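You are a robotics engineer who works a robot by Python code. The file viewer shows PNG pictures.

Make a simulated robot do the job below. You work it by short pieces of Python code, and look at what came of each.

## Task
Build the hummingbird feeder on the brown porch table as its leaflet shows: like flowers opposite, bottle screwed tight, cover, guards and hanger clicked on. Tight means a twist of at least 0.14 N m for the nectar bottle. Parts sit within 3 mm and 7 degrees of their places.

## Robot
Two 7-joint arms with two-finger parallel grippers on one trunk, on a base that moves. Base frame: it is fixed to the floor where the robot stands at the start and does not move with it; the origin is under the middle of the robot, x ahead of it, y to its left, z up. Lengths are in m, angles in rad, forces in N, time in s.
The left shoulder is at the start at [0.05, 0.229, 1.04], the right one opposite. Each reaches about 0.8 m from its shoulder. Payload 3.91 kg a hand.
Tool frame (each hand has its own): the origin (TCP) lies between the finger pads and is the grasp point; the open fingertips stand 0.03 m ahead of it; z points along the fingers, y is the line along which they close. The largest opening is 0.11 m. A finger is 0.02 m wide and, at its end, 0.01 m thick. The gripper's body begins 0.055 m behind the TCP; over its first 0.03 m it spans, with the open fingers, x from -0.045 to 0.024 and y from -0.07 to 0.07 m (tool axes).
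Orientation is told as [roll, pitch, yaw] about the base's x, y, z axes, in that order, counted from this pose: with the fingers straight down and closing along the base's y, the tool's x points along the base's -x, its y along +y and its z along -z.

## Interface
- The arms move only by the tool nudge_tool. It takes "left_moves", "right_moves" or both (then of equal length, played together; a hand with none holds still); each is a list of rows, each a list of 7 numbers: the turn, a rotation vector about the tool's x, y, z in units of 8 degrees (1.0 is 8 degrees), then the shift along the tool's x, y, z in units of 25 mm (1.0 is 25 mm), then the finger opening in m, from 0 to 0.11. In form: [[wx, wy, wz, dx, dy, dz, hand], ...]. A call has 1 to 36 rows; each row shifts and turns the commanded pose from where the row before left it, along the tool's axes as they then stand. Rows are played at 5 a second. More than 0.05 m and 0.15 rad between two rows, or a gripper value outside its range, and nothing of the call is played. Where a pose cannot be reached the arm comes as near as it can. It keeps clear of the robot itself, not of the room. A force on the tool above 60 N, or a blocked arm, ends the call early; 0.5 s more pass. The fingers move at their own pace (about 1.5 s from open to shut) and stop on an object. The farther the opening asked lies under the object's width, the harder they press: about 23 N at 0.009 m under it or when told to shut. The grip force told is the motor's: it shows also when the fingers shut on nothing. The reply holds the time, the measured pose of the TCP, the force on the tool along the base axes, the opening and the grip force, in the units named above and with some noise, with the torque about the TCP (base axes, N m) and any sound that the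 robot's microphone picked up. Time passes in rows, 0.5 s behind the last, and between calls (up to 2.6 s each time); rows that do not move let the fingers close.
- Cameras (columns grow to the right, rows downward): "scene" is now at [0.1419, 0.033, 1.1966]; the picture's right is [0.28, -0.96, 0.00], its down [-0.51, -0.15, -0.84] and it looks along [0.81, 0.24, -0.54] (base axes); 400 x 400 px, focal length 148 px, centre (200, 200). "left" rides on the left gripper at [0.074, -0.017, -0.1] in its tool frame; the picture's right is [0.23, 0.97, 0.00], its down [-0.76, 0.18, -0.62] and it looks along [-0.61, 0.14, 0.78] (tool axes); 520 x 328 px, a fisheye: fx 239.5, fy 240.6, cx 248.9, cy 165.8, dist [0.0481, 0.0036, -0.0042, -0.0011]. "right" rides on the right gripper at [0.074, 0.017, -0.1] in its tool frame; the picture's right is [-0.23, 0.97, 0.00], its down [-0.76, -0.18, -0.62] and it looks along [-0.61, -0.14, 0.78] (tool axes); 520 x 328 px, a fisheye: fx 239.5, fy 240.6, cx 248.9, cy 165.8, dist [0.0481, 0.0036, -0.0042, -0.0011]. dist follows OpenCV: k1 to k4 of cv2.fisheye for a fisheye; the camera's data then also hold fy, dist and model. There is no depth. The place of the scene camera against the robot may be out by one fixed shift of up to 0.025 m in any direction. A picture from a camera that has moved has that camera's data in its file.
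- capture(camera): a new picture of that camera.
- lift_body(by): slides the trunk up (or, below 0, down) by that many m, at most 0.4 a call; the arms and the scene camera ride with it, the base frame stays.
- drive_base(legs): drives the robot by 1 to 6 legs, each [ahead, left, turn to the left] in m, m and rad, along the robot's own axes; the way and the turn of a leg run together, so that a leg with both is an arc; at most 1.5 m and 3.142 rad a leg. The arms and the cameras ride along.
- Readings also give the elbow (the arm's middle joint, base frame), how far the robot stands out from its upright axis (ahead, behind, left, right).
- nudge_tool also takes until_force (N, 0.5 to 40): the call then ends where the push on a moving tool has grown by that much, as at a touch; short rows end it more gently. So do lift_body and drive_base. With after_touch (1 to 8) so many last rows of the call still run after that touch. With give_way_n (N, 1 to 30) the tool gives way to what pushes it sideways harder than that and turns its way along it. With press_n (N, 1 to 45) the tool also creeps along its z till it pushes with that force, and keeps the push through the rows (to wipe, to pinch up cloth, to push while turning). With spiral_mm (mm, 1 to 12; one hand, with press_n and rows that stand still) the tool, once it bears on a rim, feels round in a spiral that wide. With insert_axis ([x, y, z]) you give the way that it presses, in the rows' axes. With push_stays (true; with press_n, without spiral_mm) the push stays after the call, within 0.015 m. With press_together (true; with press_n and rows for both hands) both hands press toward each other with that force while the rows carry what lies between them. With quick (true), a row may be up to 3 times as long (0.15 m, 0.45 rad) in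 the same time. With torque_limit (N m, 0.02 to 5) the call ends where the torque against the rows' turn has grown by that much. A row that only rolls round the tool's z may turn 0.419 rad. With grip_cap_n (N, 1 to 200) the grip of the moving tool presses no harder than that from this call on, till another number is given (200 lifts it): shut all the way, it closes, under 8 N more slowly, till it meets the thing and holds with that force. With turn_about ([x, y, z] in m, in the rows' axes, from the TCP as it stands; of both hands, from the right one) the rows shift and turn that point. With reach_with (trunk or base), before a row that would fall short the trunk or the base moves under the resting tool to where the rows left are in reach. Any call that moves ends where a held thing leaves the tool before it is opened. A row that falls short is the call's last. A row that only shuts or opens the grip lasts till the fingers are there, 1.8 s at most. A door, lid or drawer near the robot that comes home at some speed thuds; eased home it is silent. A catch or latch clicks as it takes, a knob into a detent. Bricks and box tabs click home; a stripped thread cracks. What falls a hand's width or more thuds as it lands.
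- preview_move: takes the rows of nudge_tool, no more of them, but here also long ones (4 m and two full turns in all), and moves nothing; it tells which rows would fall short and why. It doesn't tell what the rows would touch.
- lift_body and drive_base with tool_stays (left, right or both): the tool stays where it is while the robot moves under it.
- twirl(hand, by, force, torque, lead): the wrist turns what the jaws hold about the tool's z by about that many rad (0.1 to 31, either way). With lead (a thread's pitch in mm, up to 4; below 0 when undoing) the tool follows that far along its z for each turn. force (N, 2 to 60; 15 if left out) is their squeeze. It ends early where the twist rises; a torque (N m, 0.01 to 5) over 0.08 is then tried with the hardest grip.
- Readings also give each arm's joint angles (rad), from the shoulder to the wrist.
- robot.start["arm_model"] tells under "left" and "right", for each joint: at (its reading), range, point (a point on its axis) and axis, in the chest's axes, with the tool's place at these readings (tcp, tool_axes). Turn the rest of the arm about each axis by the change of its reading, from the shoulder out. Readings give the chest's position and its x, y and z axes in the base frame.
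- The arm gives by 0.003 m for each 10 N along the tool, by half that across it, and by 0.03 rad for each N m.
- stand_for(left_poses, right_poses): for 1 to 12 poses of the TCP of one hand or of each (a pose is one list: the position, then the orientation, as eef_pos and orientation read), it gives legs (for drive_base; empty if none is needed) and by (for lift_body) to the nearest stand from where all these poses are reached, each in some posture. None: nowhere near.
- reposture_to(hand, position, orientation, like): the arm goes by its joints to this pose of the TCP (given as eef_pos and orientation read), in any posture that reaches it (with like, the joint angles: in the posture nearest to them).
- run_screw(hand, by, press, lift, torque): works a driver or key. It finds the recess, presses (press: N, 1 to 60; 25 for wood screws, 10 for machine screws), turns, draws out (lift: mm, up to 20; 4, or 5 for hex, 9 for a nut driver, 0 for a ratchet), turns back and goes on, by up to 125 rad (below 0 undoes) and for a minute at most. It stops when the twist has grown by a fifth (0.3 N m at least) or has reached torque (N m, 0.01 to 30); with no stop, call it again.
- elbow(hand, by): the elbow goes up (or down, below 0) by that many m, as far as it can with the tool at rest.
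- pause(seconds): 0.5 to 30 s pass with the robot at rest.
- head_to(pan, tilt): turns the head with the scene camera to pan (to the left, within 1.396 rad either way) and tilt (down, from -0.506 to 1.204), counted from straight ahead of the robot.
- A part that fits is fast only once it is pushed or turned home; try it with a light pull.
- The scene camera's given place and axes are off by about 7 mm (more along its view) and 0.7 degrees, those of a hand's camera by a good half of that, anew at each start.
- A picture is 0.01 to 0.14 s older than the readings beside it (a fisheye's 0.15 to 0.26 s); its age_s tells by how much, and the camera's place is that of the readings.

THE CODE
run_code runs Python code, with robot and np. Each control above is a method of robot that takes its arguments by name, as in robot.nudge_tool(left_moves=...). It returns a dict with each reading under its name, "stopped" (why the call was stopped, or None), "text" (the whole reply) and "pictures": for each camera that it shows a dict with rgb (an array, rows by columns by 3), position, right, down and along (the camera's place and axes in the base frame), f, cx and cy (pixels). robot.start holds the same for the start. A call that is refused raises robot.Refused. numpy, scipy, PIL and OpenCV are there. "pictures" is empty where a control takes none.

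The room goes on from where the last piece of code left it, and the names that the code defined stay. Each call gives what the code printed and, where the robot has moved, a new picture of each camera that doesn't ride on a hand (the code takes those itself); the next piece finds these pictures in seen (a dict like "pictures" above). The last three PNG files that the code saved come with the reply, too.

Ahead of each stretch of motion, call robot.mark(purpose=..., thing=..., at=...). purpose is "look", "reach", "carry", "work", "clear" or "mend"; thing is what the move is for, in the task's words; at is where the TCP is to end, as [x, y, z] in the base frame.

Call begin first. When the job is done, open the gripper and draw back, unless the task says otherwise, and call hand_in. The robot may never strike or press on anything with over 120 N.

Request:
begin()

```text
The code runs in /workdir/runs/start0.
t: 0.0
left_eef_pos: [0.4998, 0.1987, 1.1025]
left_orientation: [0.001, 0.0, 0.0]
left_ft_force: [-0.9, 0.1, -0.7]
left_torque: [0.0, 0.03, 0.01]
left_gripper_width: 0.1099
left_gripper_force: 0.1
left_joint angles: [2.018, 0.555, -1.456, 1.26, -1.293, 2.011, -2.353]
left_elbow: [0.2981, 0.3773, 1.1568]
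right_eef_pos: [0.3192, -0.1499, 1.0694]
right_orientation: [-0.001, 0.0, 0.001]
right_ft_force: [-0.1, 0.5, -0.1]
right_torque: [-0.04, -0.02, -0.01]
right_gripper_width: 0.11
right_gripper_force: 0.1
right_joint angles: [1.871, 0.702, -1.121, 2.032, -1.033, 2.011, -1.635]
right_elbow: [0.2851, -0.4153, 1.1214]
trunk travel left (down, up): [-0.26, 0.243]
robot x, y, heading: [0.0009, 0.0014, 0.005]
stands out: [0.547, 0.295, 0.442, 0.484]
chest position: [0.0005, 0.0004, 1.0401]
chest axes: [[1.0, 0.0, 0.0], [0.0, 1.0, 0.0], [0.0, 0.0, 1.0]]
head pan, tilt: [0.284, 0.565]
at 0 s; pictures: scene
```

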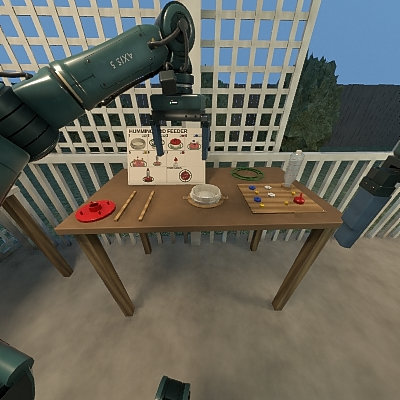

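```python
from PIL import Image
import cv2, json
print(robot.start.keys())
print(robot.start['arm_model'])
def save(p,name,scale=1):
    im=Image.fromarray(np.asarray(p['rgb']).astype(np.uint8))
    if scale!=1: im=im.resize((int(im.width*scale),int(im.height*scale)),Image.LANCZOS)
    im.save(name)
P={}
for c in ['scene','left','right']:
    r=robot.capture(camera=c)
    p=r['pictures'][c]; P[c]=p
    print({k:v for k,v in p.items() if k!='rgb'})
    save(p,c+'.png',3 if c=='scene' else 2.5)
```

```text
dict_keys(['stopped', 'text', 't', 'left_eef_pos', 'left_orientation', 'left_ft_force', 'left_torque', 'left_gripper_width', 'left_gripper_force', 'left_joint angles', 'left_elbow', 'right_eef_pos', 'right_orientation', 'right_ft_force', 'right_torque', 'right_gripper_width', 'right_gripper_force', 'right_joint angles', 'right_elbow', 'trunk travel left (down, up)', 'robot x, y, heading', 'stands out', 'chest position', 'chest axes', 'head pan, tilt', 'pictures', 'arm_model'])
{'left': {'at': [2.01708, 0.55571, -1.45613, 1.26013, -1.29329, 2.00992, -2.35201], 'range': [[-1.15192, 2.96706], [-0.40143, 2.56563], [-2.56563, 2.56563], [0.03491, 2.51327], [-2.86234, 2.86234], [-2.00713, 2.00713], [-3.00197, 3.00197]], 'point': [[0.05, 0.1646, 0.0], [0.05, 0.229, 0.0], [0.1213, 0.2781, 0.0341], [0.296, 0.3756, 0.1202], [0.3692, 0.3292, 0.1661], [0.4993, 0.1981, 0.2529], [0.4993, 0.1981, 0.1979]], 'axis': [[0.0, -1.0, 0.0], [-0.4316, 0.0, 0.9021], [-0.7664, -0.5275, -0.3666], [0.4831, -0.0971, -0.8701], [-0.6374, 0.6424, -0.4256], [0.7097, 0.7045, 0.0006], [-0.0007, -0.0001, 1.0]], 'slides': [False, False, False, False, False, False, False], 'tcp': [0.4994, 0.1982, 0.0629], 'tool_axes': [[-1.0, -0.0005, -0.0007], [-0.0005, 1.0, 0.0001], [0.0007, 0.0001, -1.0]]}, 'right': {'at':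 [1.87012, 0.70162, -1.1212, 2.03209, -1.03393, 2.00992, -1.63468], 'range': [[-1.15192, 2.96706], [-0.40143, 2.56563], [-2.56563, 2.56563], [0.03491, 2.51327], [-2.86234, 2.86234], [-2.00713, 2.00713], [-3.00197, 3.00197]], 'point': [[0.05, -0.1646, 0.0], [0.05, -0.229, 0.0], [0.1179, -0.289, 0.021], [0.2848, -0.4153, 0.0816], [0.3072, -0.3341, 0.1316], [0.319, -0.1498, 0.2184], [0.319, -0.1498, 0.1634]], 'axis': [[0.0, -1.0, 0.0], [0.2949, 0.0, -0.9555], [0.7298, -0.6454, 0.2253], [-0.5337, -0.332, 0.7778], [0.0577, 0.9033, 0.4252], [-0.998, 0.0638, 0.0], [0.0, 0.0, -1.0]], 'slides': [False, False, False, False, False, False, False], 'tcp': [0.319, -0.1498, 0.0284], 'tool_axes': [[-1.0, 0.0, 0.0], [0.0, 1.0, 0.0], [0.0, 0.0, -1.0]]}}
{'position': array([0.1419, 0.033 , 1.1966]), 'right': array([ 0.2811, -0.9597,  0.    ]), 'down': array([-0.5145, -0.1507, -0.8441]), 'along': array([ 0.8101,  0.2373, -0.5361]), 'f': 147.8, 'cx': 200.0, 'cy': 200.0, 'age_s': 0.038}
{'position': array([0.4253, 0.1801, 1.2038]), 'right': array([-2.278e-01,  9.737e-01,  3.000e-04]), 'down': array([0.7617, 0.1781, 0.6231]), 'along': array([ 0.6067,  0.1422, -0.7821]), 'f': 239.5, 'cx': 248.9, 'cy': 165.8, 'fy': 240.6, 'dist': array([ 0.0481,  0.0036, -0.0042, -0.0011]), 'model': 'fisheye', 'age_s': 0.221}
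{'position': array([ 0.2464, -0.1314,  1.1698]), 'right': array([ 2.267e-01,  9.740e-01, -8.000e-04]), 'down': array([ 0.7621, -0.1768,  0.6229]), 'along': array([ 0.6065, -0.1418, -0.7824]), 'f': 239.5, 'cx': 248.9, 'cy': 165.8, 'fy': 240.6, 'dist': array([ 0.0481,  0.0036, -0.0042, -0.0011]), 'model': 'fisheye', 'age_s': 0.21}
at 0 s; pictures: scene.png, left.png, right.png
```

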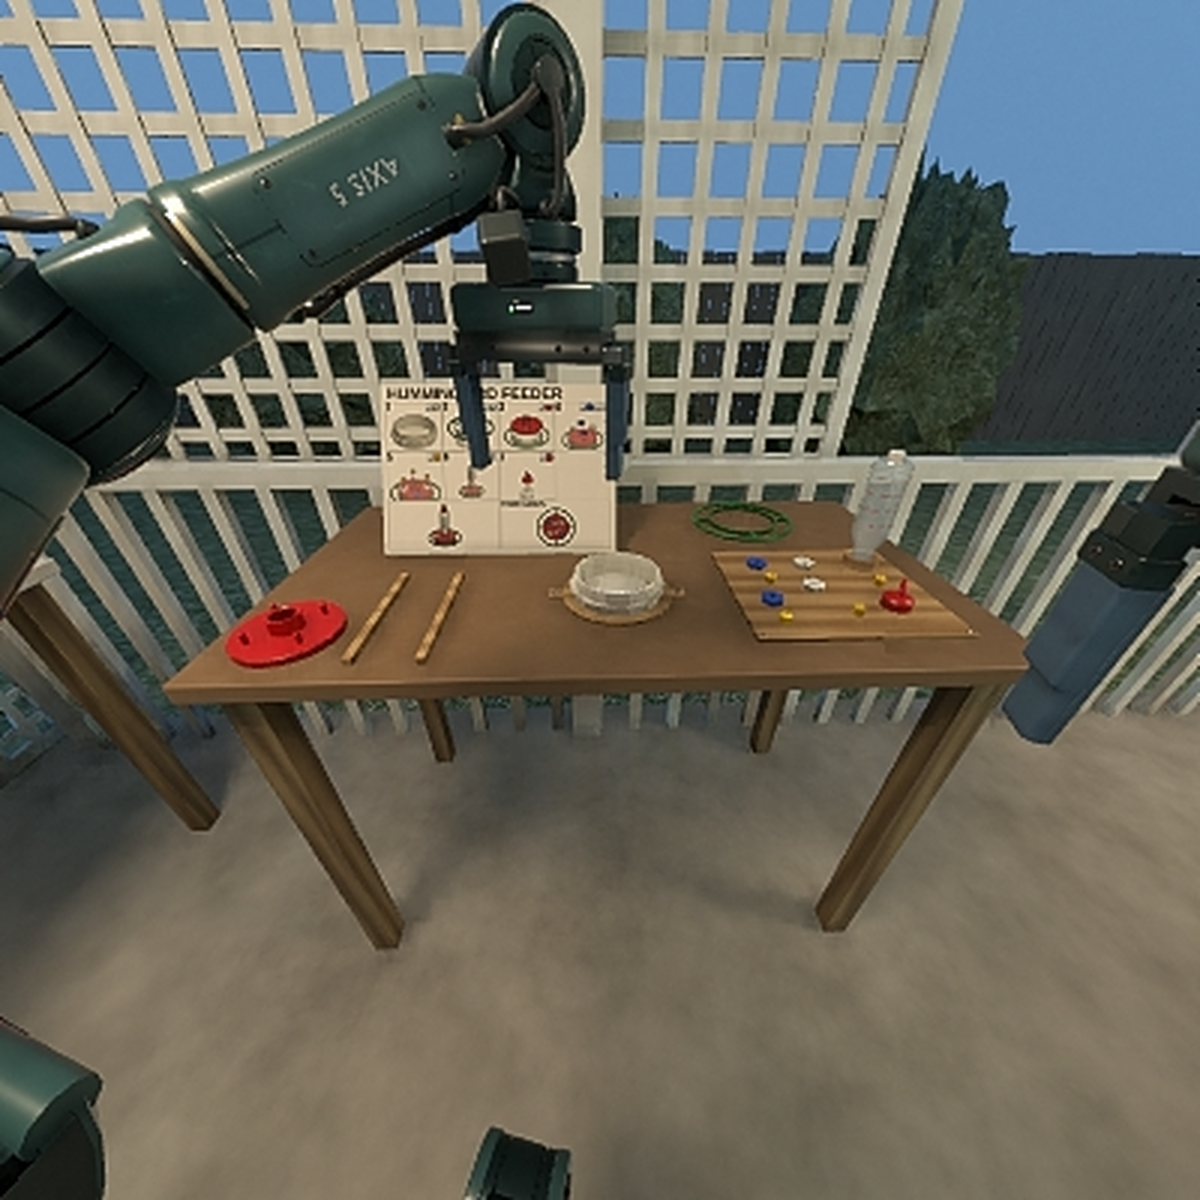

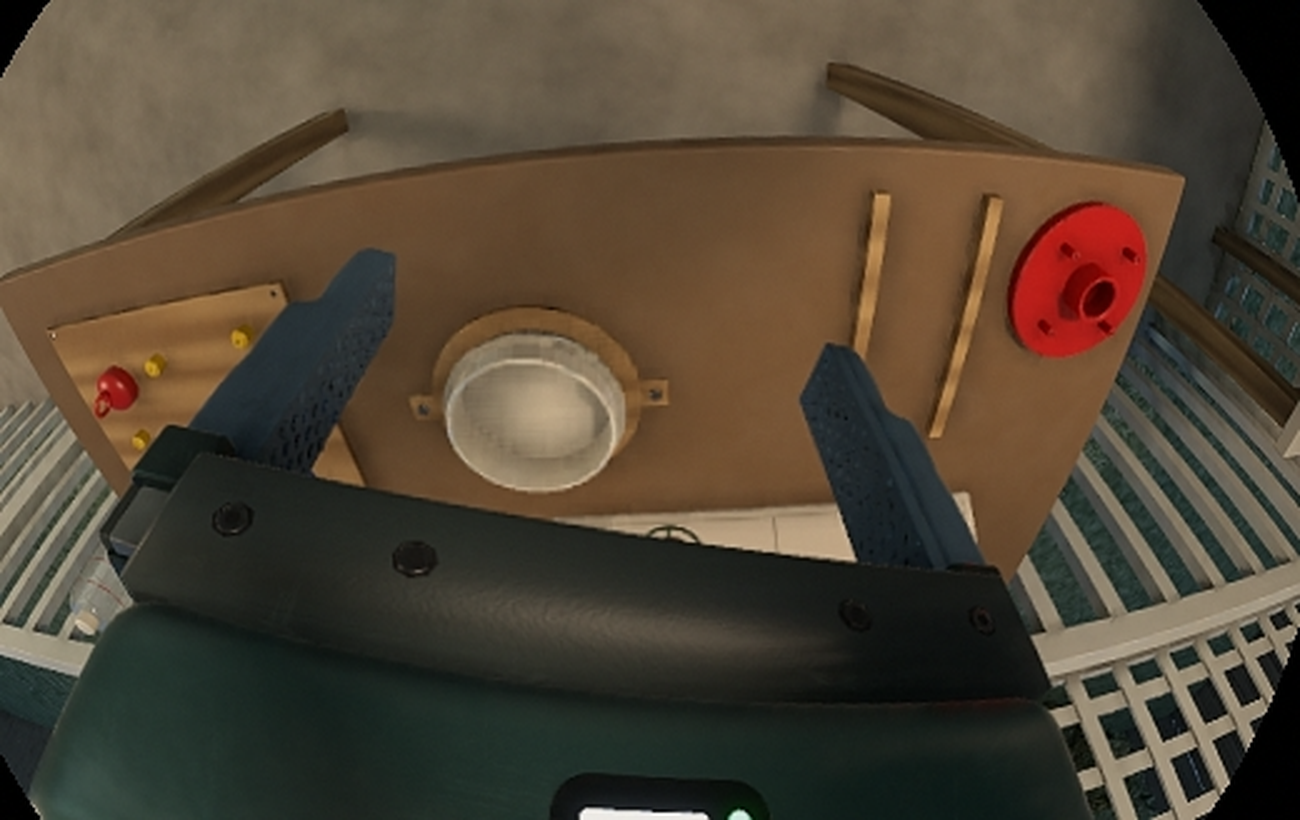

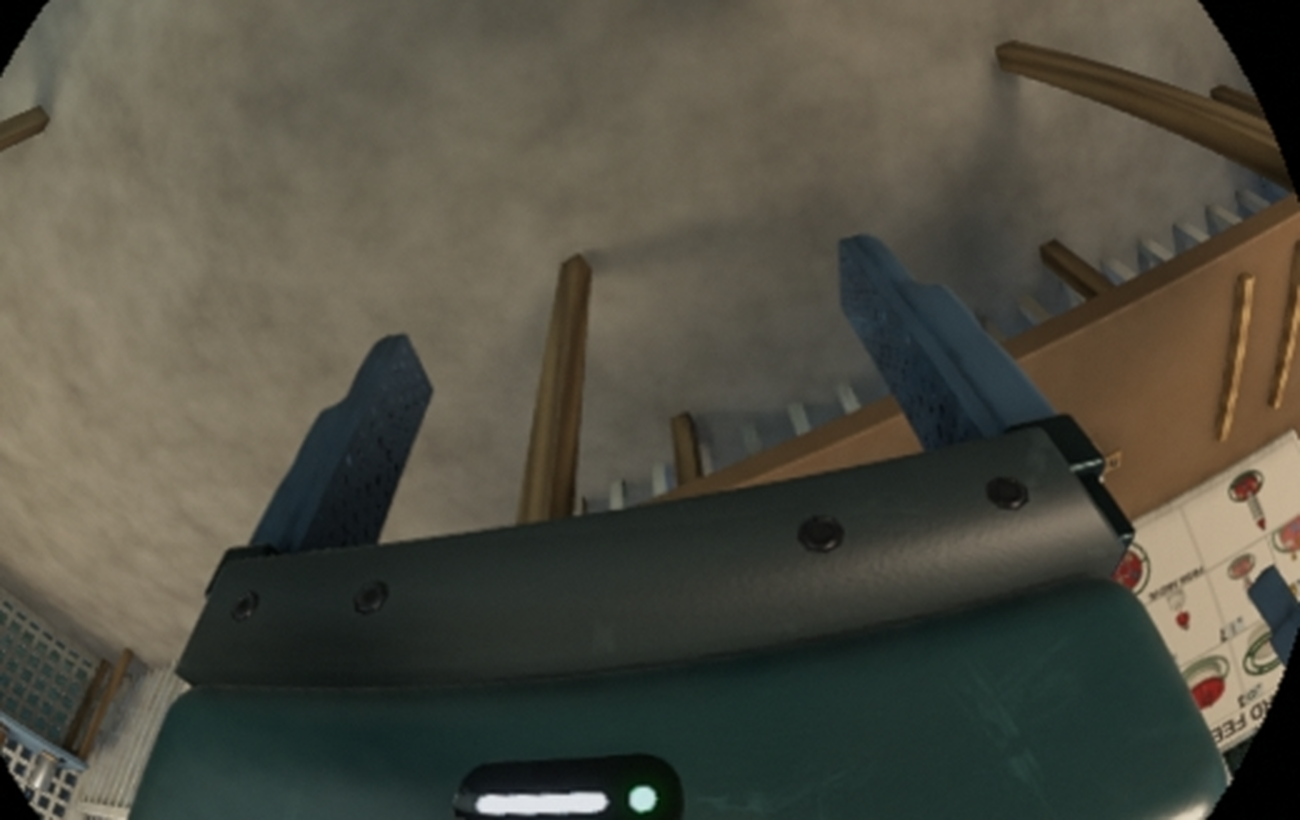

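```python
from scipy.spatial.transform import Rotation as Rot
from scipy.optimize import least_squares
np.set_printoptions(precision=4,suppress=True,linewidth=150)
def camR(p): return np.stack([p['right'],p['down'],p['along']],1)
def ray(p,u,v):
    x=(u-p['cx'])/p['f']; y=(v-p['cy'])/p.get('fy',p['f'])
    if p.get('model')=='fisheye':
        td=np.hypot(x,y); k=p['dist']; t=td
        for _ in range(20):
            t=t-(t*(1+k[0]*t**2+k[1]*t**4+k[2]*t**6+k[3]*t**8)-td)/(1+3*k[0]*t**2+5*k[1]*t**4+7*k[2]*t**6+9*k[3]*t**8)
        s=np.sin(t)/max(td,1e-12); d=np.array([x*s,y*s,np.cos(t)])
    else:
        d=np.array([x,y,1.]); d/=np.linalg.norm(d)
    return camR(p)@d
def proj(p,X):
    X=np.asarray(X,float); c=(X-p['position'])@camR(p)
    if p.get('model')=='fisheye':
        r=np.hypot(c[...,0],c[...,1]); t=np.arctan2(r,c[...,2]); k=p['dist']
        td=t*(1+k[0]*t**2+k[1]*t**4+k[2]*t**6+k[3]*t**8); s=td/np.maximum(r,1e-12)
        return np.stack([p['cx']+p['f']*c[...,0]*s,p['cy']+p['fy']*c[...,1]*s],-1)
    return np.stack([p['cx']+p['f']*c[...,0]/c[...,2],p['cy']+p['f']*c[...,1]/c[...,2]],-1)
def onz(p,u,v,z):
    d=ray(p,u,v); return p['position']+d*(z-p['position'][2])/d[2]
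def tri(obs):
    A=np.zeros((3,3));b=np.zeros(3)
    for p,u,v in obs:
        d=ray(p,u,v);M=np.eye(3)-np.outer(d,d);A+=M;b+=M@p['position']
    X=np.linalg.solve(A,b)
    return X,[np.round(proj(p,X)-[u,v],1) for p,u,v in obs]
def crop(p,u0,v0,u1,v1,name,scale=8,grid=10):
    from PIL import ImageDraw
    im=Image.fromarray(np.asarray(p['rgb']).astype(np.uint8)).crop((u0,v0,u1,v1)).resize(((u1-u0)*scale,(v1-v0)*scale),Image.BICUBIC)
    d=ImageDraw.Draw(im)
    if grid:
        for u in range(-(-u0//grid)*grid,u1,grid):
            x=(u-u0+.5)*scale; d.line([x,0,x,6],fill=(0,255,255)); d.text((x+2,6),str(u),fill=(0,255,255))
        for v in range(-(-v0//grid)*grid,v1,grid):
            y=(v-v0+.5)*scale; d.line([0,y,6,y],fill=(0,255,255)); d.text((8,y-5),str(v),fill=(0,255,255))
    im.save(name)
def avgcap(c,n=6):
    ps=[robot.capture(camera=c)['pictures'][c] for _ in range(n)]
    p=dict(ps[-1]); p['rgb']=np.mean([np.asarray(q['rgb'],float) for q in ps],0)
    for k in ['position','right','down','along']: p[k]=np.mean([q[k] for q in ps],0)
    return p
S0=avgcap('scene',10); L0=avgcap('left'); R0=avgcap('right')
crop(S0,120,120,215,195,'a.png',12)
crop(S0,175,140,345,235,'b.png',8)
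print(tri([(S0,165/3,686/3),(L0,1185/2.5,177/2.5)]))
print(tri([(S0,347/3,660/3),(L0,994/2.5,197/2.5)]))
print(tri([(S0,420/3,659/3),(L0,883/2.5,194/2.5),(R0,1247/2.5,275/2.5)]))
print(tri([(S0,975/3,634/3),(L0,49/2.5,329/2.5)]))
print(tri([(S0,756/3,638/3),(L0,280/2.5,283/2.5)]))
print(robot.capture(camera='scene')['text'])
```

```text
(array([0.3764, 0.648 , 0.8184]), [array([1.1, 0.4]), array([1.6, 0.3])])
(array([0.4657, 0.4572, 0.8336]), [array([0.6, 0.1]), array([1.1, 0. ])])
(array([0.4925, 0.3757, 0.8271]), [array([-0.4,  1.3]), array([ 0.2, -1. ]), array([0.5, 3. ])])
(array([ 0.7399, -0.3121,  0.8347]), [array([-1.3,  1. ]), array([-1.9,  1.3])])
(array([ 0.6509, -0.031 ,  0.8354]), [array([-0.8,  0.5]), array([-1.8,  0.9])])
taken
at 0 s; pictures: a.png, b.png
```

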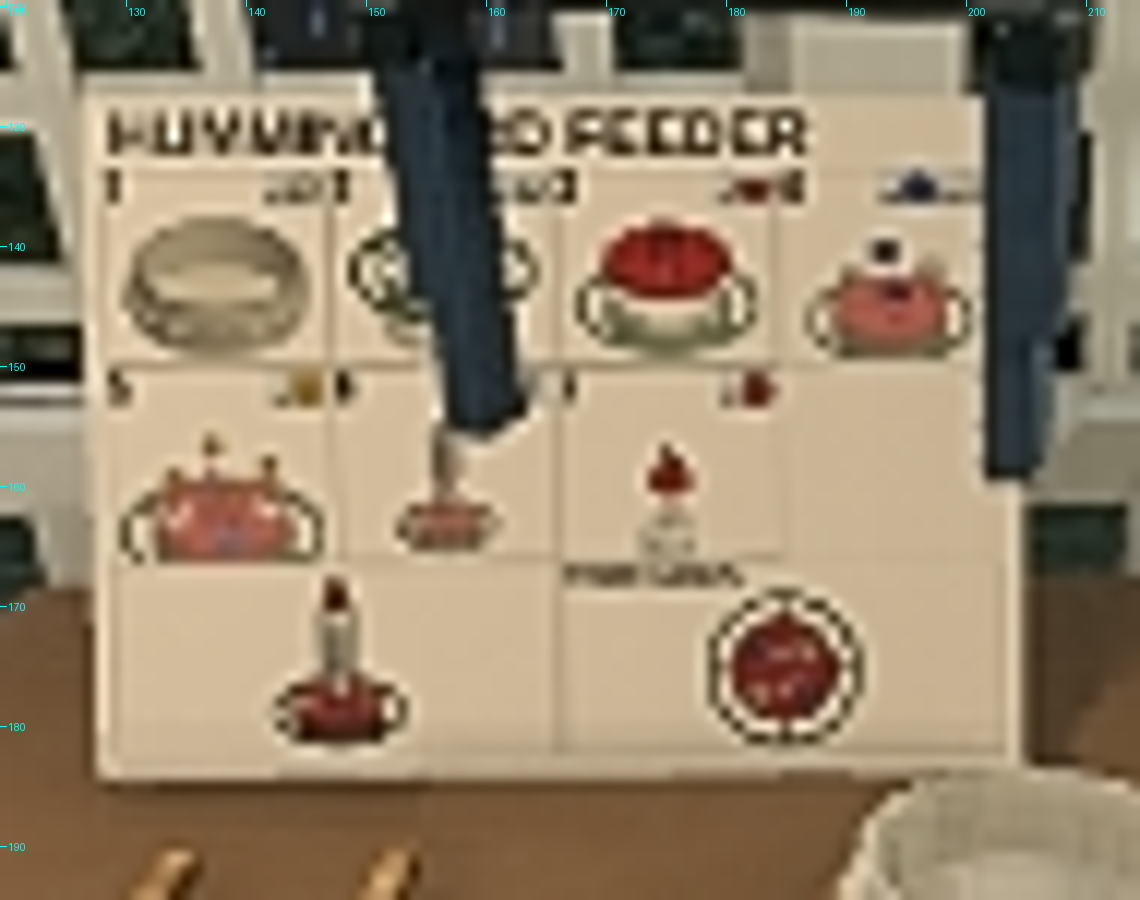

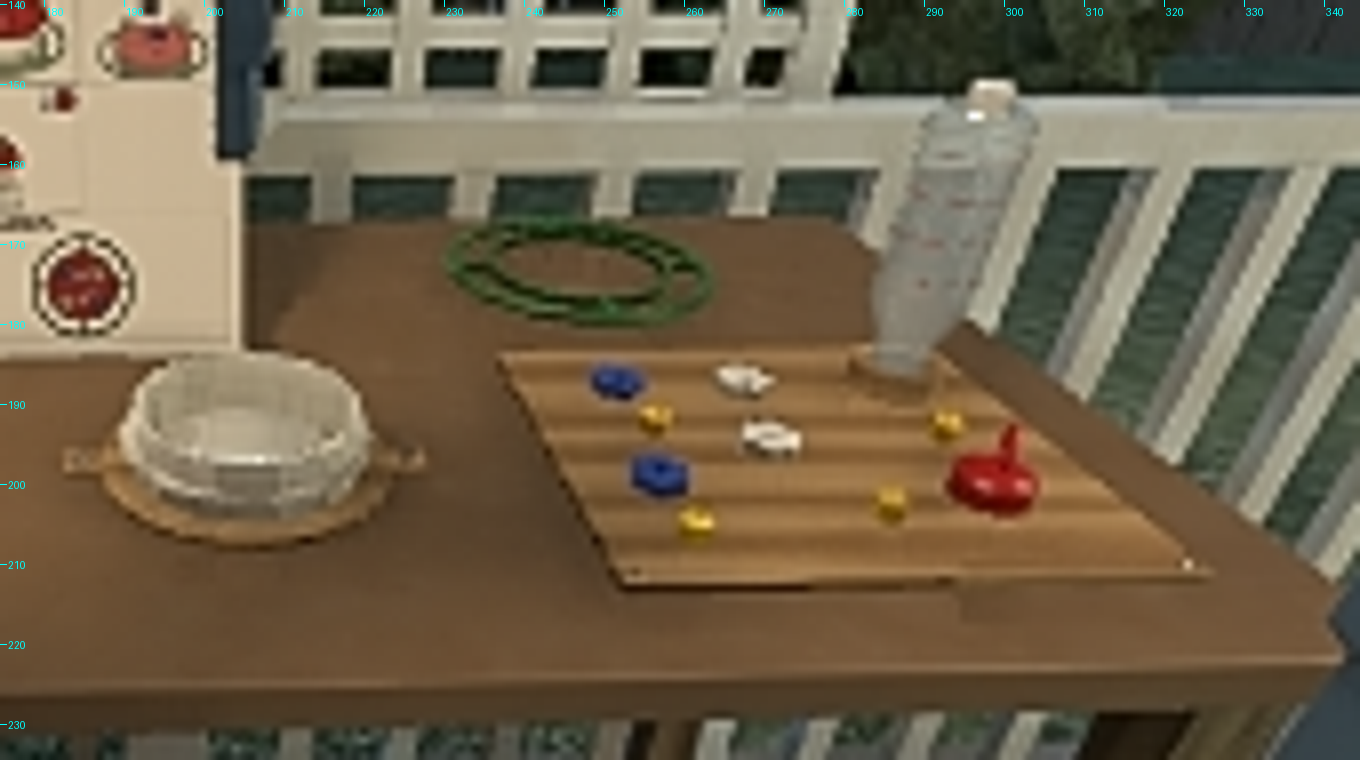

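```python
zt=0.822
pts=dict(FL=(55,228.7),FR=(342,222),BR=(279,166.5),BL=(123,168.5),basin=(205.5,199),ring=(246.5,173.3),ringL=(230,172),ringR=(263.5,175),bottle=(286.5,186),hanger=(298.5,201),cover=(95.5,211.5),leafL=(128,184.5),leafR=(204.5,184))
W={k:onz(S0,*v,zt) for k,v in pts.items()}
for k,v in W.items(): print(k,v)
e=W['FL']-W['FR']; print(np.linalg.norm(e),np.arctan2(e[1],e[0])-np.pi/2)
def ortho(p,c,yaw,z,half,res=0.001,name=None,grid=0.05,marks=None):
    # picture up = local +x, picture left = local +y
    hx,hy=(half,half) if np.isscalar(half) else half
    a=np.arange(hx,-hx,-res); b=np.arange(hy,-hy,-res)
    B,A=np.meshgrid(b,a); cs,sn=np.cos(yaw),np.sin(yaw)
    X=np.stack([c[0]+cs*A-sn*B,c[1]+sn*A+cs*B,np.full_like(A,z)],-1)
    uv=proj(p,X).astype(np.float32)
    im=cv2.remap(np.asarray(p['rgb']).astype(np.float32),uv[...,0],uv[...,1],cv2.INTER_CUBIC).clip(0,255).astype(np.uint8)
    if name:
        o=im.copy()
        if grid:
            for g in np.arange(-np.floor(hx/grid),np.floor(hx/grid)+1)*grid:
                r=int(round((hx-g)/res)); cv2.line(o,(0,r),(10,r),(0,255,255),1); cv2.putText(o,'%d'%round(g*1000),(12,r+4),0,0.35,(0,255,255))
                for h in np.arange(-np.floor(hy/grid),np.floor(hy/grid)+1)*grid:
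                    q=int(round((hy-h)/res)); cv2.circle(o,(q,r),1,(0,255,255),-1)
            for h in np.arange(-np.floor(hy/grid),np.floor(hy/grid)+1)*grid:
                q=int(round((hy-h)/res)); cv2.line(o,(q,0),(q,10),(0,255,255),1); cv2.putText(o,'%d'%round(h*1000),(q-8,22),0,0.35,(0,255,255))
        Image.fromarray(o).save(name)
    return im
ortho(L0,W['basin'],0.33,zt,(0.3,0.6),0.001,'a.png')
ortho(S0,W['basin'],0.33,zt,(0.5,0.6),0.001,'b.png')
crop(L0,150,110,280,210,'c.png',9)
```

```text
FL [0.3744 0.6482 0.822 ]
FR [ 0.71   -0.3673  0.822 ]
BR [ 1.312  -0.2294  0.822 ]
BL [0.9552 0.8421 0.822 ]
basin [0.7239 0.1761 0.822 ]
ring [ 1.1101 -0.0035  0.822 ]
ringL [1.1025 0.1038 0.822 ]
ringR [ 1.1113 -0.1094  0.822 ]
bottle [ 0.9823 -0.2217  0.822 ]
hanger [ 0.8291 -0.2458  0.822 ]
cover [0.4975 0.5958 0.822 ]
leafL [0.7505 0.6361 0.822 ]
leafR [0.8784 0.222  0.822 ]
1.0695139792344315 0.31921497678027144
at 0 s; pictures: a.png, b.png, c.png
```

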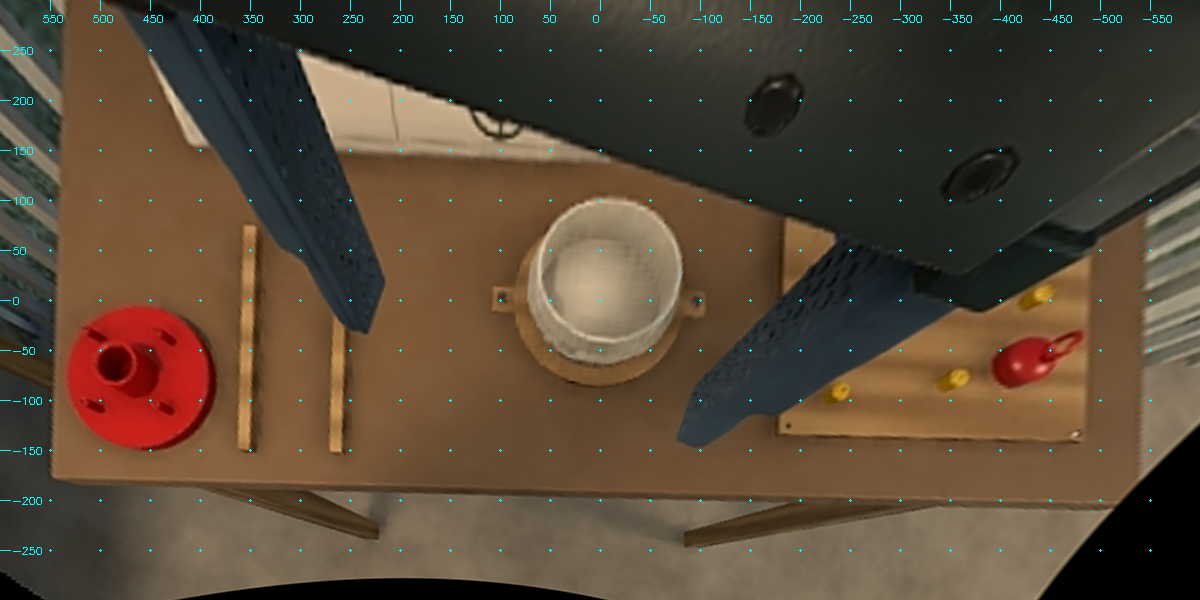

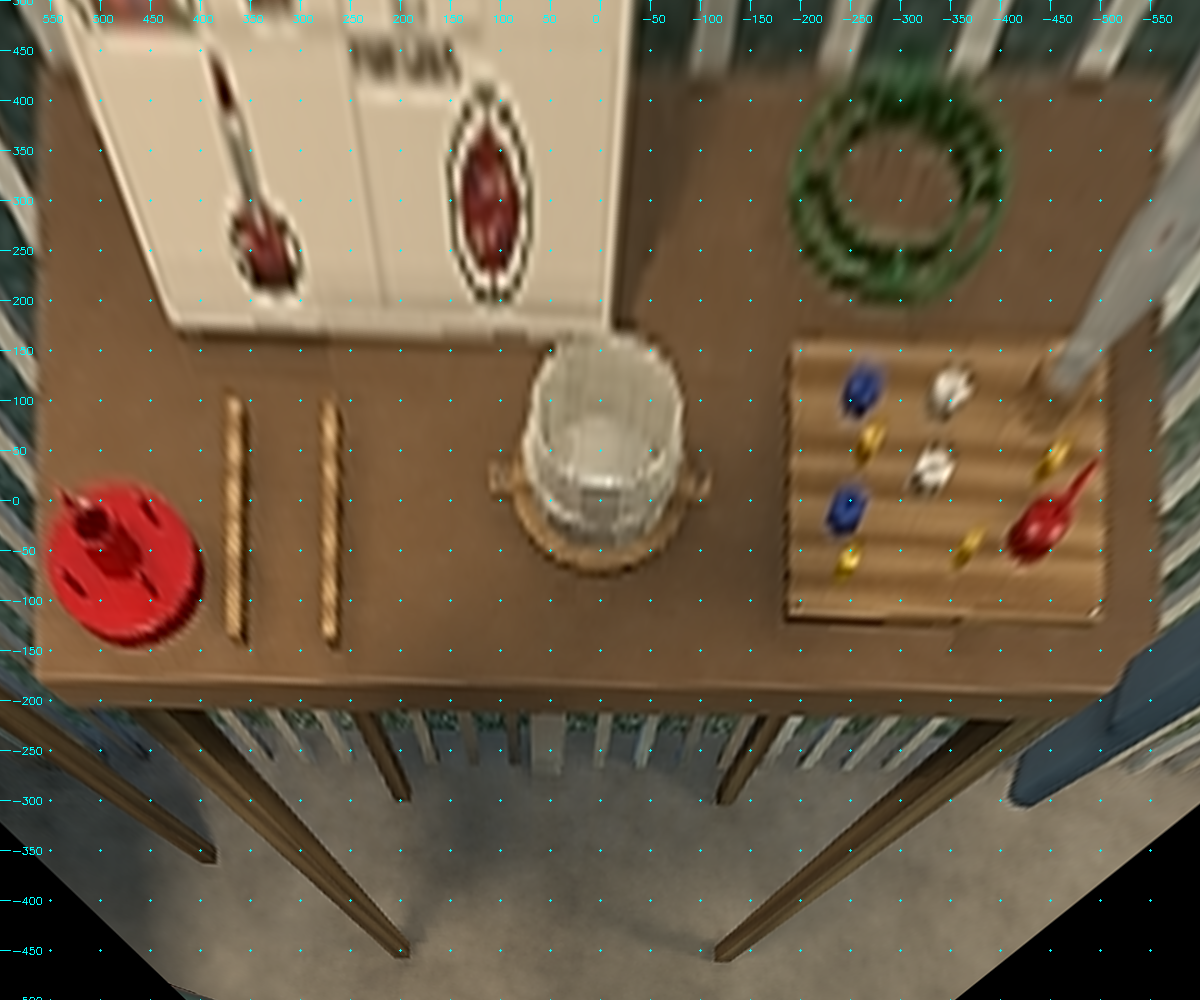

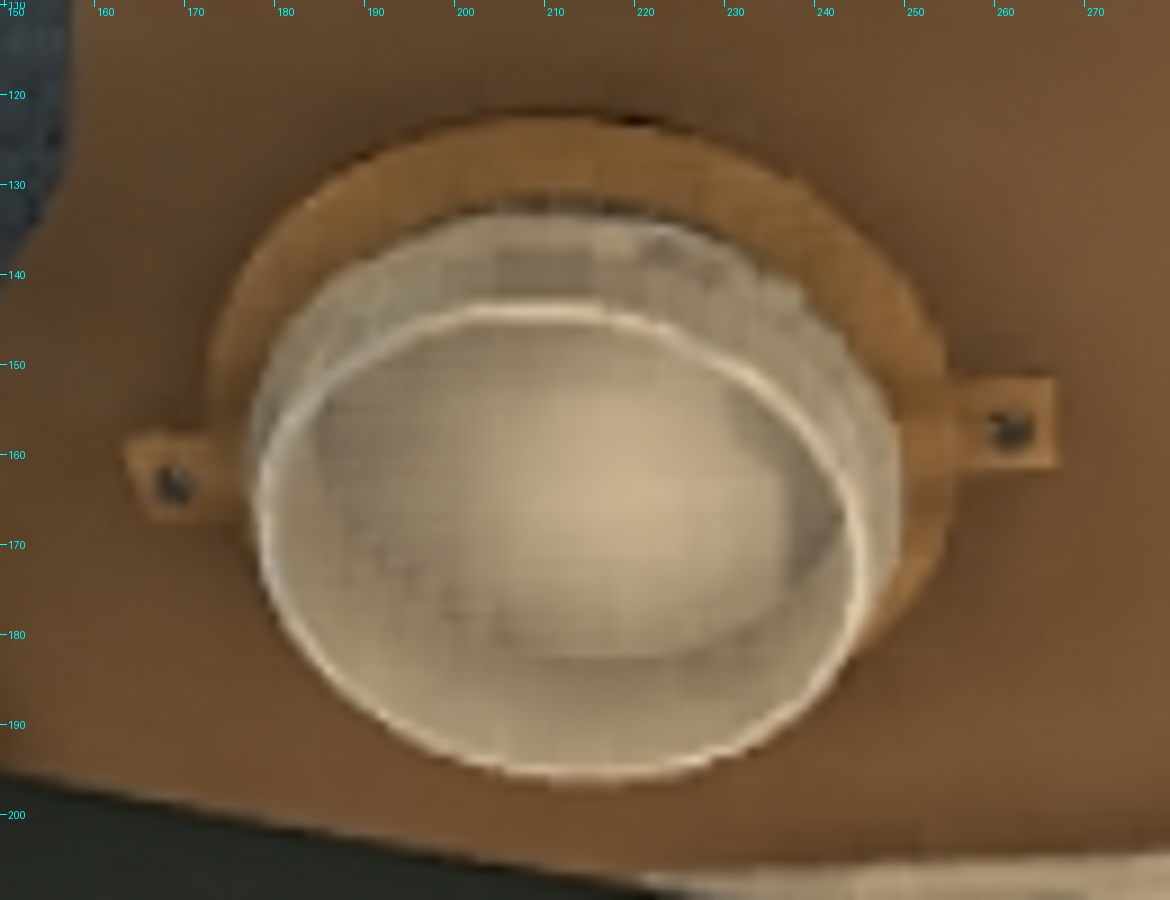

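```python
TY=0.31; TO=np.array([0.722,0.176,0.0])
def T(x,y,z): 
    c,s=np.cos(TY),np.sin(TY); return np.array([TO[0]+c*x-s*y,TO[1]+s*x+c*y,z])
def Tinv(X):
    c,s=np.cos(TY),np.sin(TY); d=np.asarray(X)-TO; return np.array([c*d[0]+s*d[1],-s*d[0]+c*d[1],d[2]])
o=[0,0,TY]
r=robot.stand_for(left_poses=[list(T(-0.08,0.46,0.87))+o,list(T(0,0,0.95))+o],
  right_poses=[list(T(0.21,-0.29,0.853))+o,list(T(0.09,-0.45,1.08))+o,list(T(0,0,1.15))+o,list(T(-0.09,0,0.88))+o,list(T(-0.1,-0.23,0.86))+o])
print(r['text'])
for u,v in [(128,128),(204,128),(298,150)]:
    d=ray(S0,u,v)
    print([Tinv(S0['position']+d*t) for t in (0.75,0.8,0.85,0.9)])
print('legs',[Tinv(onz(S0,u,v,0)) for u,v in [(129,315),(277,309)]], 'wheel',onz(S0,172,378,0.1), Tinv([0,0,0]))
crop(S0,225,160,270,185,'a.png',24,5)
crop(R0,440,160,520,310,'b.png',7)
Image.open('b.png').rotate(180).save('b.png')
```

```text
legs: [[0.375, 0.075, 0.0], [0.0, 0.0, 0.262]]
by: 0.1
[array([0.0939, 0.3245, 1.1195]), array([0.1399, 0.3434, 1.1143]), array([0.1859, 0.3623, 1.1092]), array([0.2319, 0.3812, 1.104 ])]
[array([0.1483, 0.0039, 1.1124]), array([0.1979, 0.0014, 1.1068]), array([ 0.2475, -0.001 ,  1.1012]), array([ 0.2971, -0.0035,  1.0956])]
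[array([ 0.0107, -0.3735,  1.0459]), array([ 0.0512, -0.4011,  1.0358]), array([ 0.0916, -0.4287,  1.0258]), array([ 0.1321, -0.4563,  1.0157])]
legs [array([-0.1558,  0.5118,  0.    ]), array([-0.1462, -0.5087, -0.    ])] wheel [0.2388 0.2008 0.1   ] [-0.7413  0.0526  0.    ]
at 0 s; pictures: scene, a.png, b.png
```

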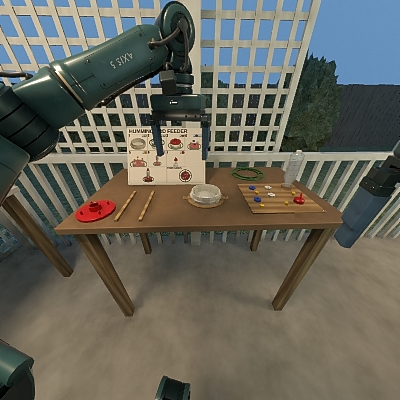

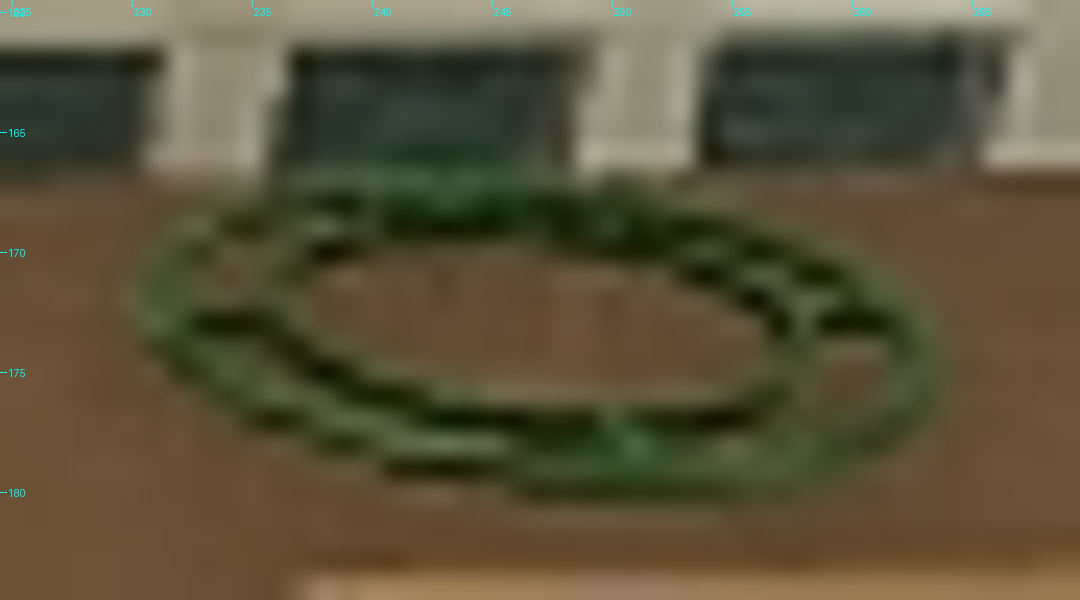

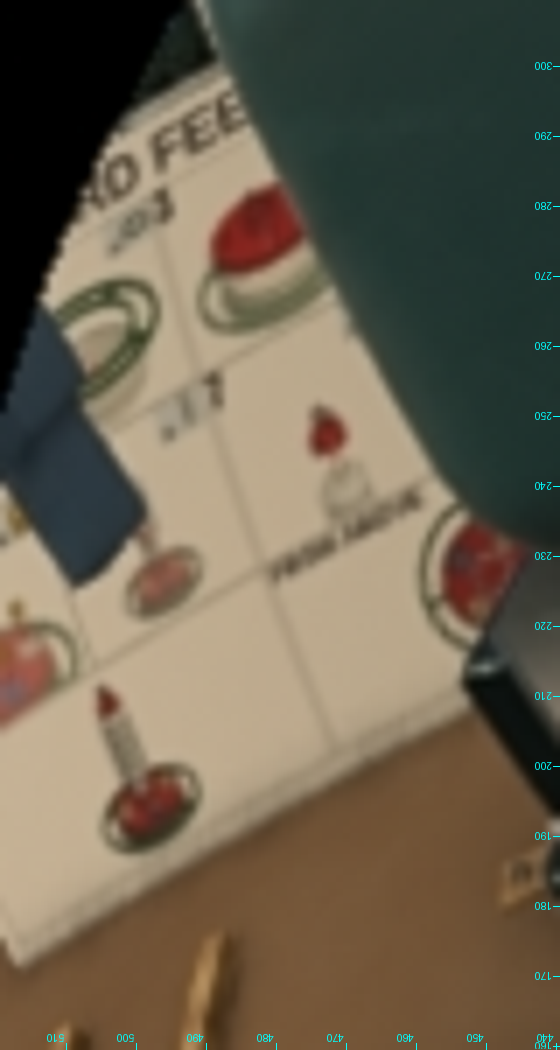

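```python
AM=robot.start['arm_model']
R0m=np.diag([-1.,1,-1])
def oriR(o): return Rot.from_euler('xyz',o).as_matrix()@R0m
def Rori(R): return Rot.from_matrix(R@R0m.T).as_euler('xyz')
def fk(h,q,full=False):
    m=AM[h]; R=np.eye(3); t=np.zeros(3); pts=[]
    for i in range(7):
        a=np.array(m['axis'][i]); a=a/np.linalg.norm(a); p=np.array(m['point'][i])
        pts.append(R@p+t)
        Ri=Rot.from_rotvec(a*(q[i]-m['at'][i])).as_matrix()
        t=t+R@(p-Ri@p); R=R@Ri
    X=R@np.array(m['tcp'])+t; Rt=R@np.array(m['tool_axes']).T
    return (X,Rt,pts) if full else (X,Rt)
def ik(h,X,R,q0=None,margin=0.03):
    m=AM[h]; lo,hi=np.array(m['range']).T; lo=lo+margin; hi=hi-margin
    q0=np.clip(np.array(m['at'] if q0 is None else q0),lo+1e-4,hi-1e-4)
    def f(q):
        x,r=fk(h,q); return np.r_[(x-X)*10,Rot.from_matrix(r@R.T).as_rotvec(),0.003*(q-q0)]
    s=least_squares(f,q0,bounds=(lo,hi),max_nfev=60); e=f(s.x)
    return s.x,np.linalg.norm(e[:3])/10,np.linalg.norm(e[3:6])
print(fk('right',robot.start['right_joint angles']))
for sx,sy,cz in [(-0.42,-0.02,1.04),(-0.42,-0.02,1.14),(-0.40,-0.02,1.14)]:
    print(sx,sy,cz)
    for h,n,p,o in [('right','ring',(0.21,-0.29,0.853),[0,0,0]),('right','ringup',(0.21,-0.29,0.95),[0,0,0]),('right','ring tilt',(0.20,-0.29,0.853),[0,-0.3,0]),('right','bottle',(0.09,-0.43,1.06),[0,0,0]),('right','top',(0,0,1.13),[0,0,0]),('right','farleft port',(0.035,0.035,0.92),[0,0,0]),('left','cover',(-0.08,0.46,0.87),[0,0,0]),('left','basin',(0,0,0.95),[0,0,0])]:
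        q,e1,e2=ik(h,np.array(p)-[sx,sy,cz],oriR(o)); print('  ',h,n,q.round(2),round(e1,4),round(e2,3))
```

```text
(array([ 0.3188, -0.1501,  0.0287]), array([[-1.    , -0.0003,  0.0001],
       [-0.0003,  1.    , -0.0007],
       [-0.0001, -0.0007, -1.    ]]))
-0.42 -0.02 1.04
   right ring [ 1.57  0.44 -1.55  0.76 -1.59  1.58 -2.83] 0.0 0.0
   right ringup [ 1.73  0.39 -1.54  0.66 -1.55  1.74 -2.87] 0.0 0.0
   right ring tilt [ 1.54  0.7  -1.53  1.27 -1.76  1.33 -2.56] 0.0 0.0
   right bottle [ 2.01  0.9  -1.6   1.13 -1.45  1.98 -2.89] 0.0 0.0
   right top [ 2.08  0.08 -1.34  1.2  -1.16  1.98 -1.88] 0.0 0.0
   right farleft port [ 1.68  0.06 -1.49  1.36 -1.49  1.68 -1.83] 0.0 0.0
   left cover [ 1.78  1.65 -1.71  1.91 -1.56  1.65 -2.87] 0.0 0.0
   left basin [ 1.8   0.32 -1.53  1.68 -1.34  1.66 -1.77] 0.0 0.0
-0.42 -0.02 1.14
   right ring [ 1.4   0.4  -1.57  0.67 -1.62  1.41 -2.87] 0.0 0.0
   right ringup [ 1.56  0.44 -1.54  0.76 -1.6   1.58 -2.83] 0.0 0.0
   right ring tilt [ 1.38  0.67 -1.58  1.2  -1.84  1.14 -2.55] 0.0 0.0
   right bottle [ 1.7   1.01 -1.41  1.32 -1.57  1.85 -2.82] 0.0 0.0
   right top [ 1.85  0.15 -1.34  1.46 -1.32  1.86 -1.76] 0.0 0.0
   right farleft port [ 1.51  0.07 -1.59  1.38 -1.62  1.54 -1.83] 0.0 0.0
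   left cover [ 1.62  1.62 -1.87  1.88 -1.65  1.33 -2.87] 0.0 0.0
   left basin [ 1.61  0.33 -1.61  1.74 -1.54  1.53 -1.74] 0.0 0.0
-0.4 -0.02 1.14
   right ring [ 1.4   0.5  -1.58  0.87 -1.63  1.41 -2.77] 0.0 0.0
   right ringup [ 1.56  0.54 -1.54  0.94 -1.59  1.58 -2.73] 0.0 0.0
   right ring tilt [ 1.37  0.73 -1.59  1.32 -1.86  1.14 -2.48] 0.0 0.0
   right bottle [ 1.69  1.07 -1.38  1.42 -1.56  1.86 -2.78] 0.0 0.0
   right top [ 1.88  0.17 -1.37  1.54 -1.26  1.83 -1.7 ] 0.0 0.0
   right farleft port [ 1.51  0.09 -1.59  1.47 -1.63  1.54 -1.76] 0.0 0.0
   left cover [ 1.63  1.68 -1.89  1.94 -1.67  1.33 -2.87] 0.0 0.0
   left basin [ 1.61  0.35 -1.61  1.81 -1.54  1.53 -1.68] 0.0 0.0
at 0 s; pictures: none, as the robot has not moved
```

```python
ST=dict(robot.start)
def upd(r,show=True):
    for k,v in r.items():
        if k not in('pictures',): ST[k]=v
    if show: print(r['text'])
    return r
robot.mark(purpose='reach',thing='perch ring',at=list(map(float,T(-0.09,-0.17,1.17))))
upd(robot.lift_body(by=0.1),False)
S1=avgcap('scene',4); L1=avgcap('left',4)
upd(robot.drive_base(legs=[[0.336,-0.02,0.305]]))
S2=avgcap('scene',8); L2=avgcap('left',6); R2=avgcap('right',6)
save(S2,'a.png',3)
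def saver(p,name,scale=2.5):
    save(p,name,scale); Image.open(name).rotate(180).save(name)
saver(L2,'b.png'); saver(R2,'c.png')
```

```text
t: 4.2
left_eef_pos: [0.7522, 0.3687, 1.2028]
left_orientation: [0.0, 0.0, 0.304]
left_ft_force: [0.0, 0.1, 0.1]
left_torque: [0.0, 0.01, -0.01]
left_gripper_width: 0.1099
left_gripper_force: 0.1
left_joint angles: [2.016, 0.557, -1.456, 1.262, -1.293, 2.011, -2.351]
left_elbow: [0.5043, 0.4754, 1.2604]
right_eef_pos: [0.6845, -0.0159, 1.1681]
right_orientation: [-0.001, 0.0, 0.304]
right_ft_force: [-0.1, -0.4, 0.0]
right_torque: [0.01, 0.0, 0.01]
right_gripper_width: 0.11
right_gripper_force: 0.0
right_joint angles: [1.868, 0.702, -1.121, 2.033, -1.035, 2.011, -1.635]
right_elbow: [0.7318, -0.2798, 1.2222]
trunk travel left (down, up): [-0.36, 0.143]
robot x, y, heading: [0.336, 0.0298, 0.303]
stands out: [0.548, 0.295, 0.442, 0.484]
chest position: [0.3359, 0.0315, 1.1403]
chest axes: [[0.9541, 0.2995, -0.0003], [-0.2995, 0.9541, 0.0], [0.0003, 0.0, 1.0]]
head pan, tilt: [0.284, 0.565]
at 4 s; pictures: scene, a.png, b.png, c.png
```

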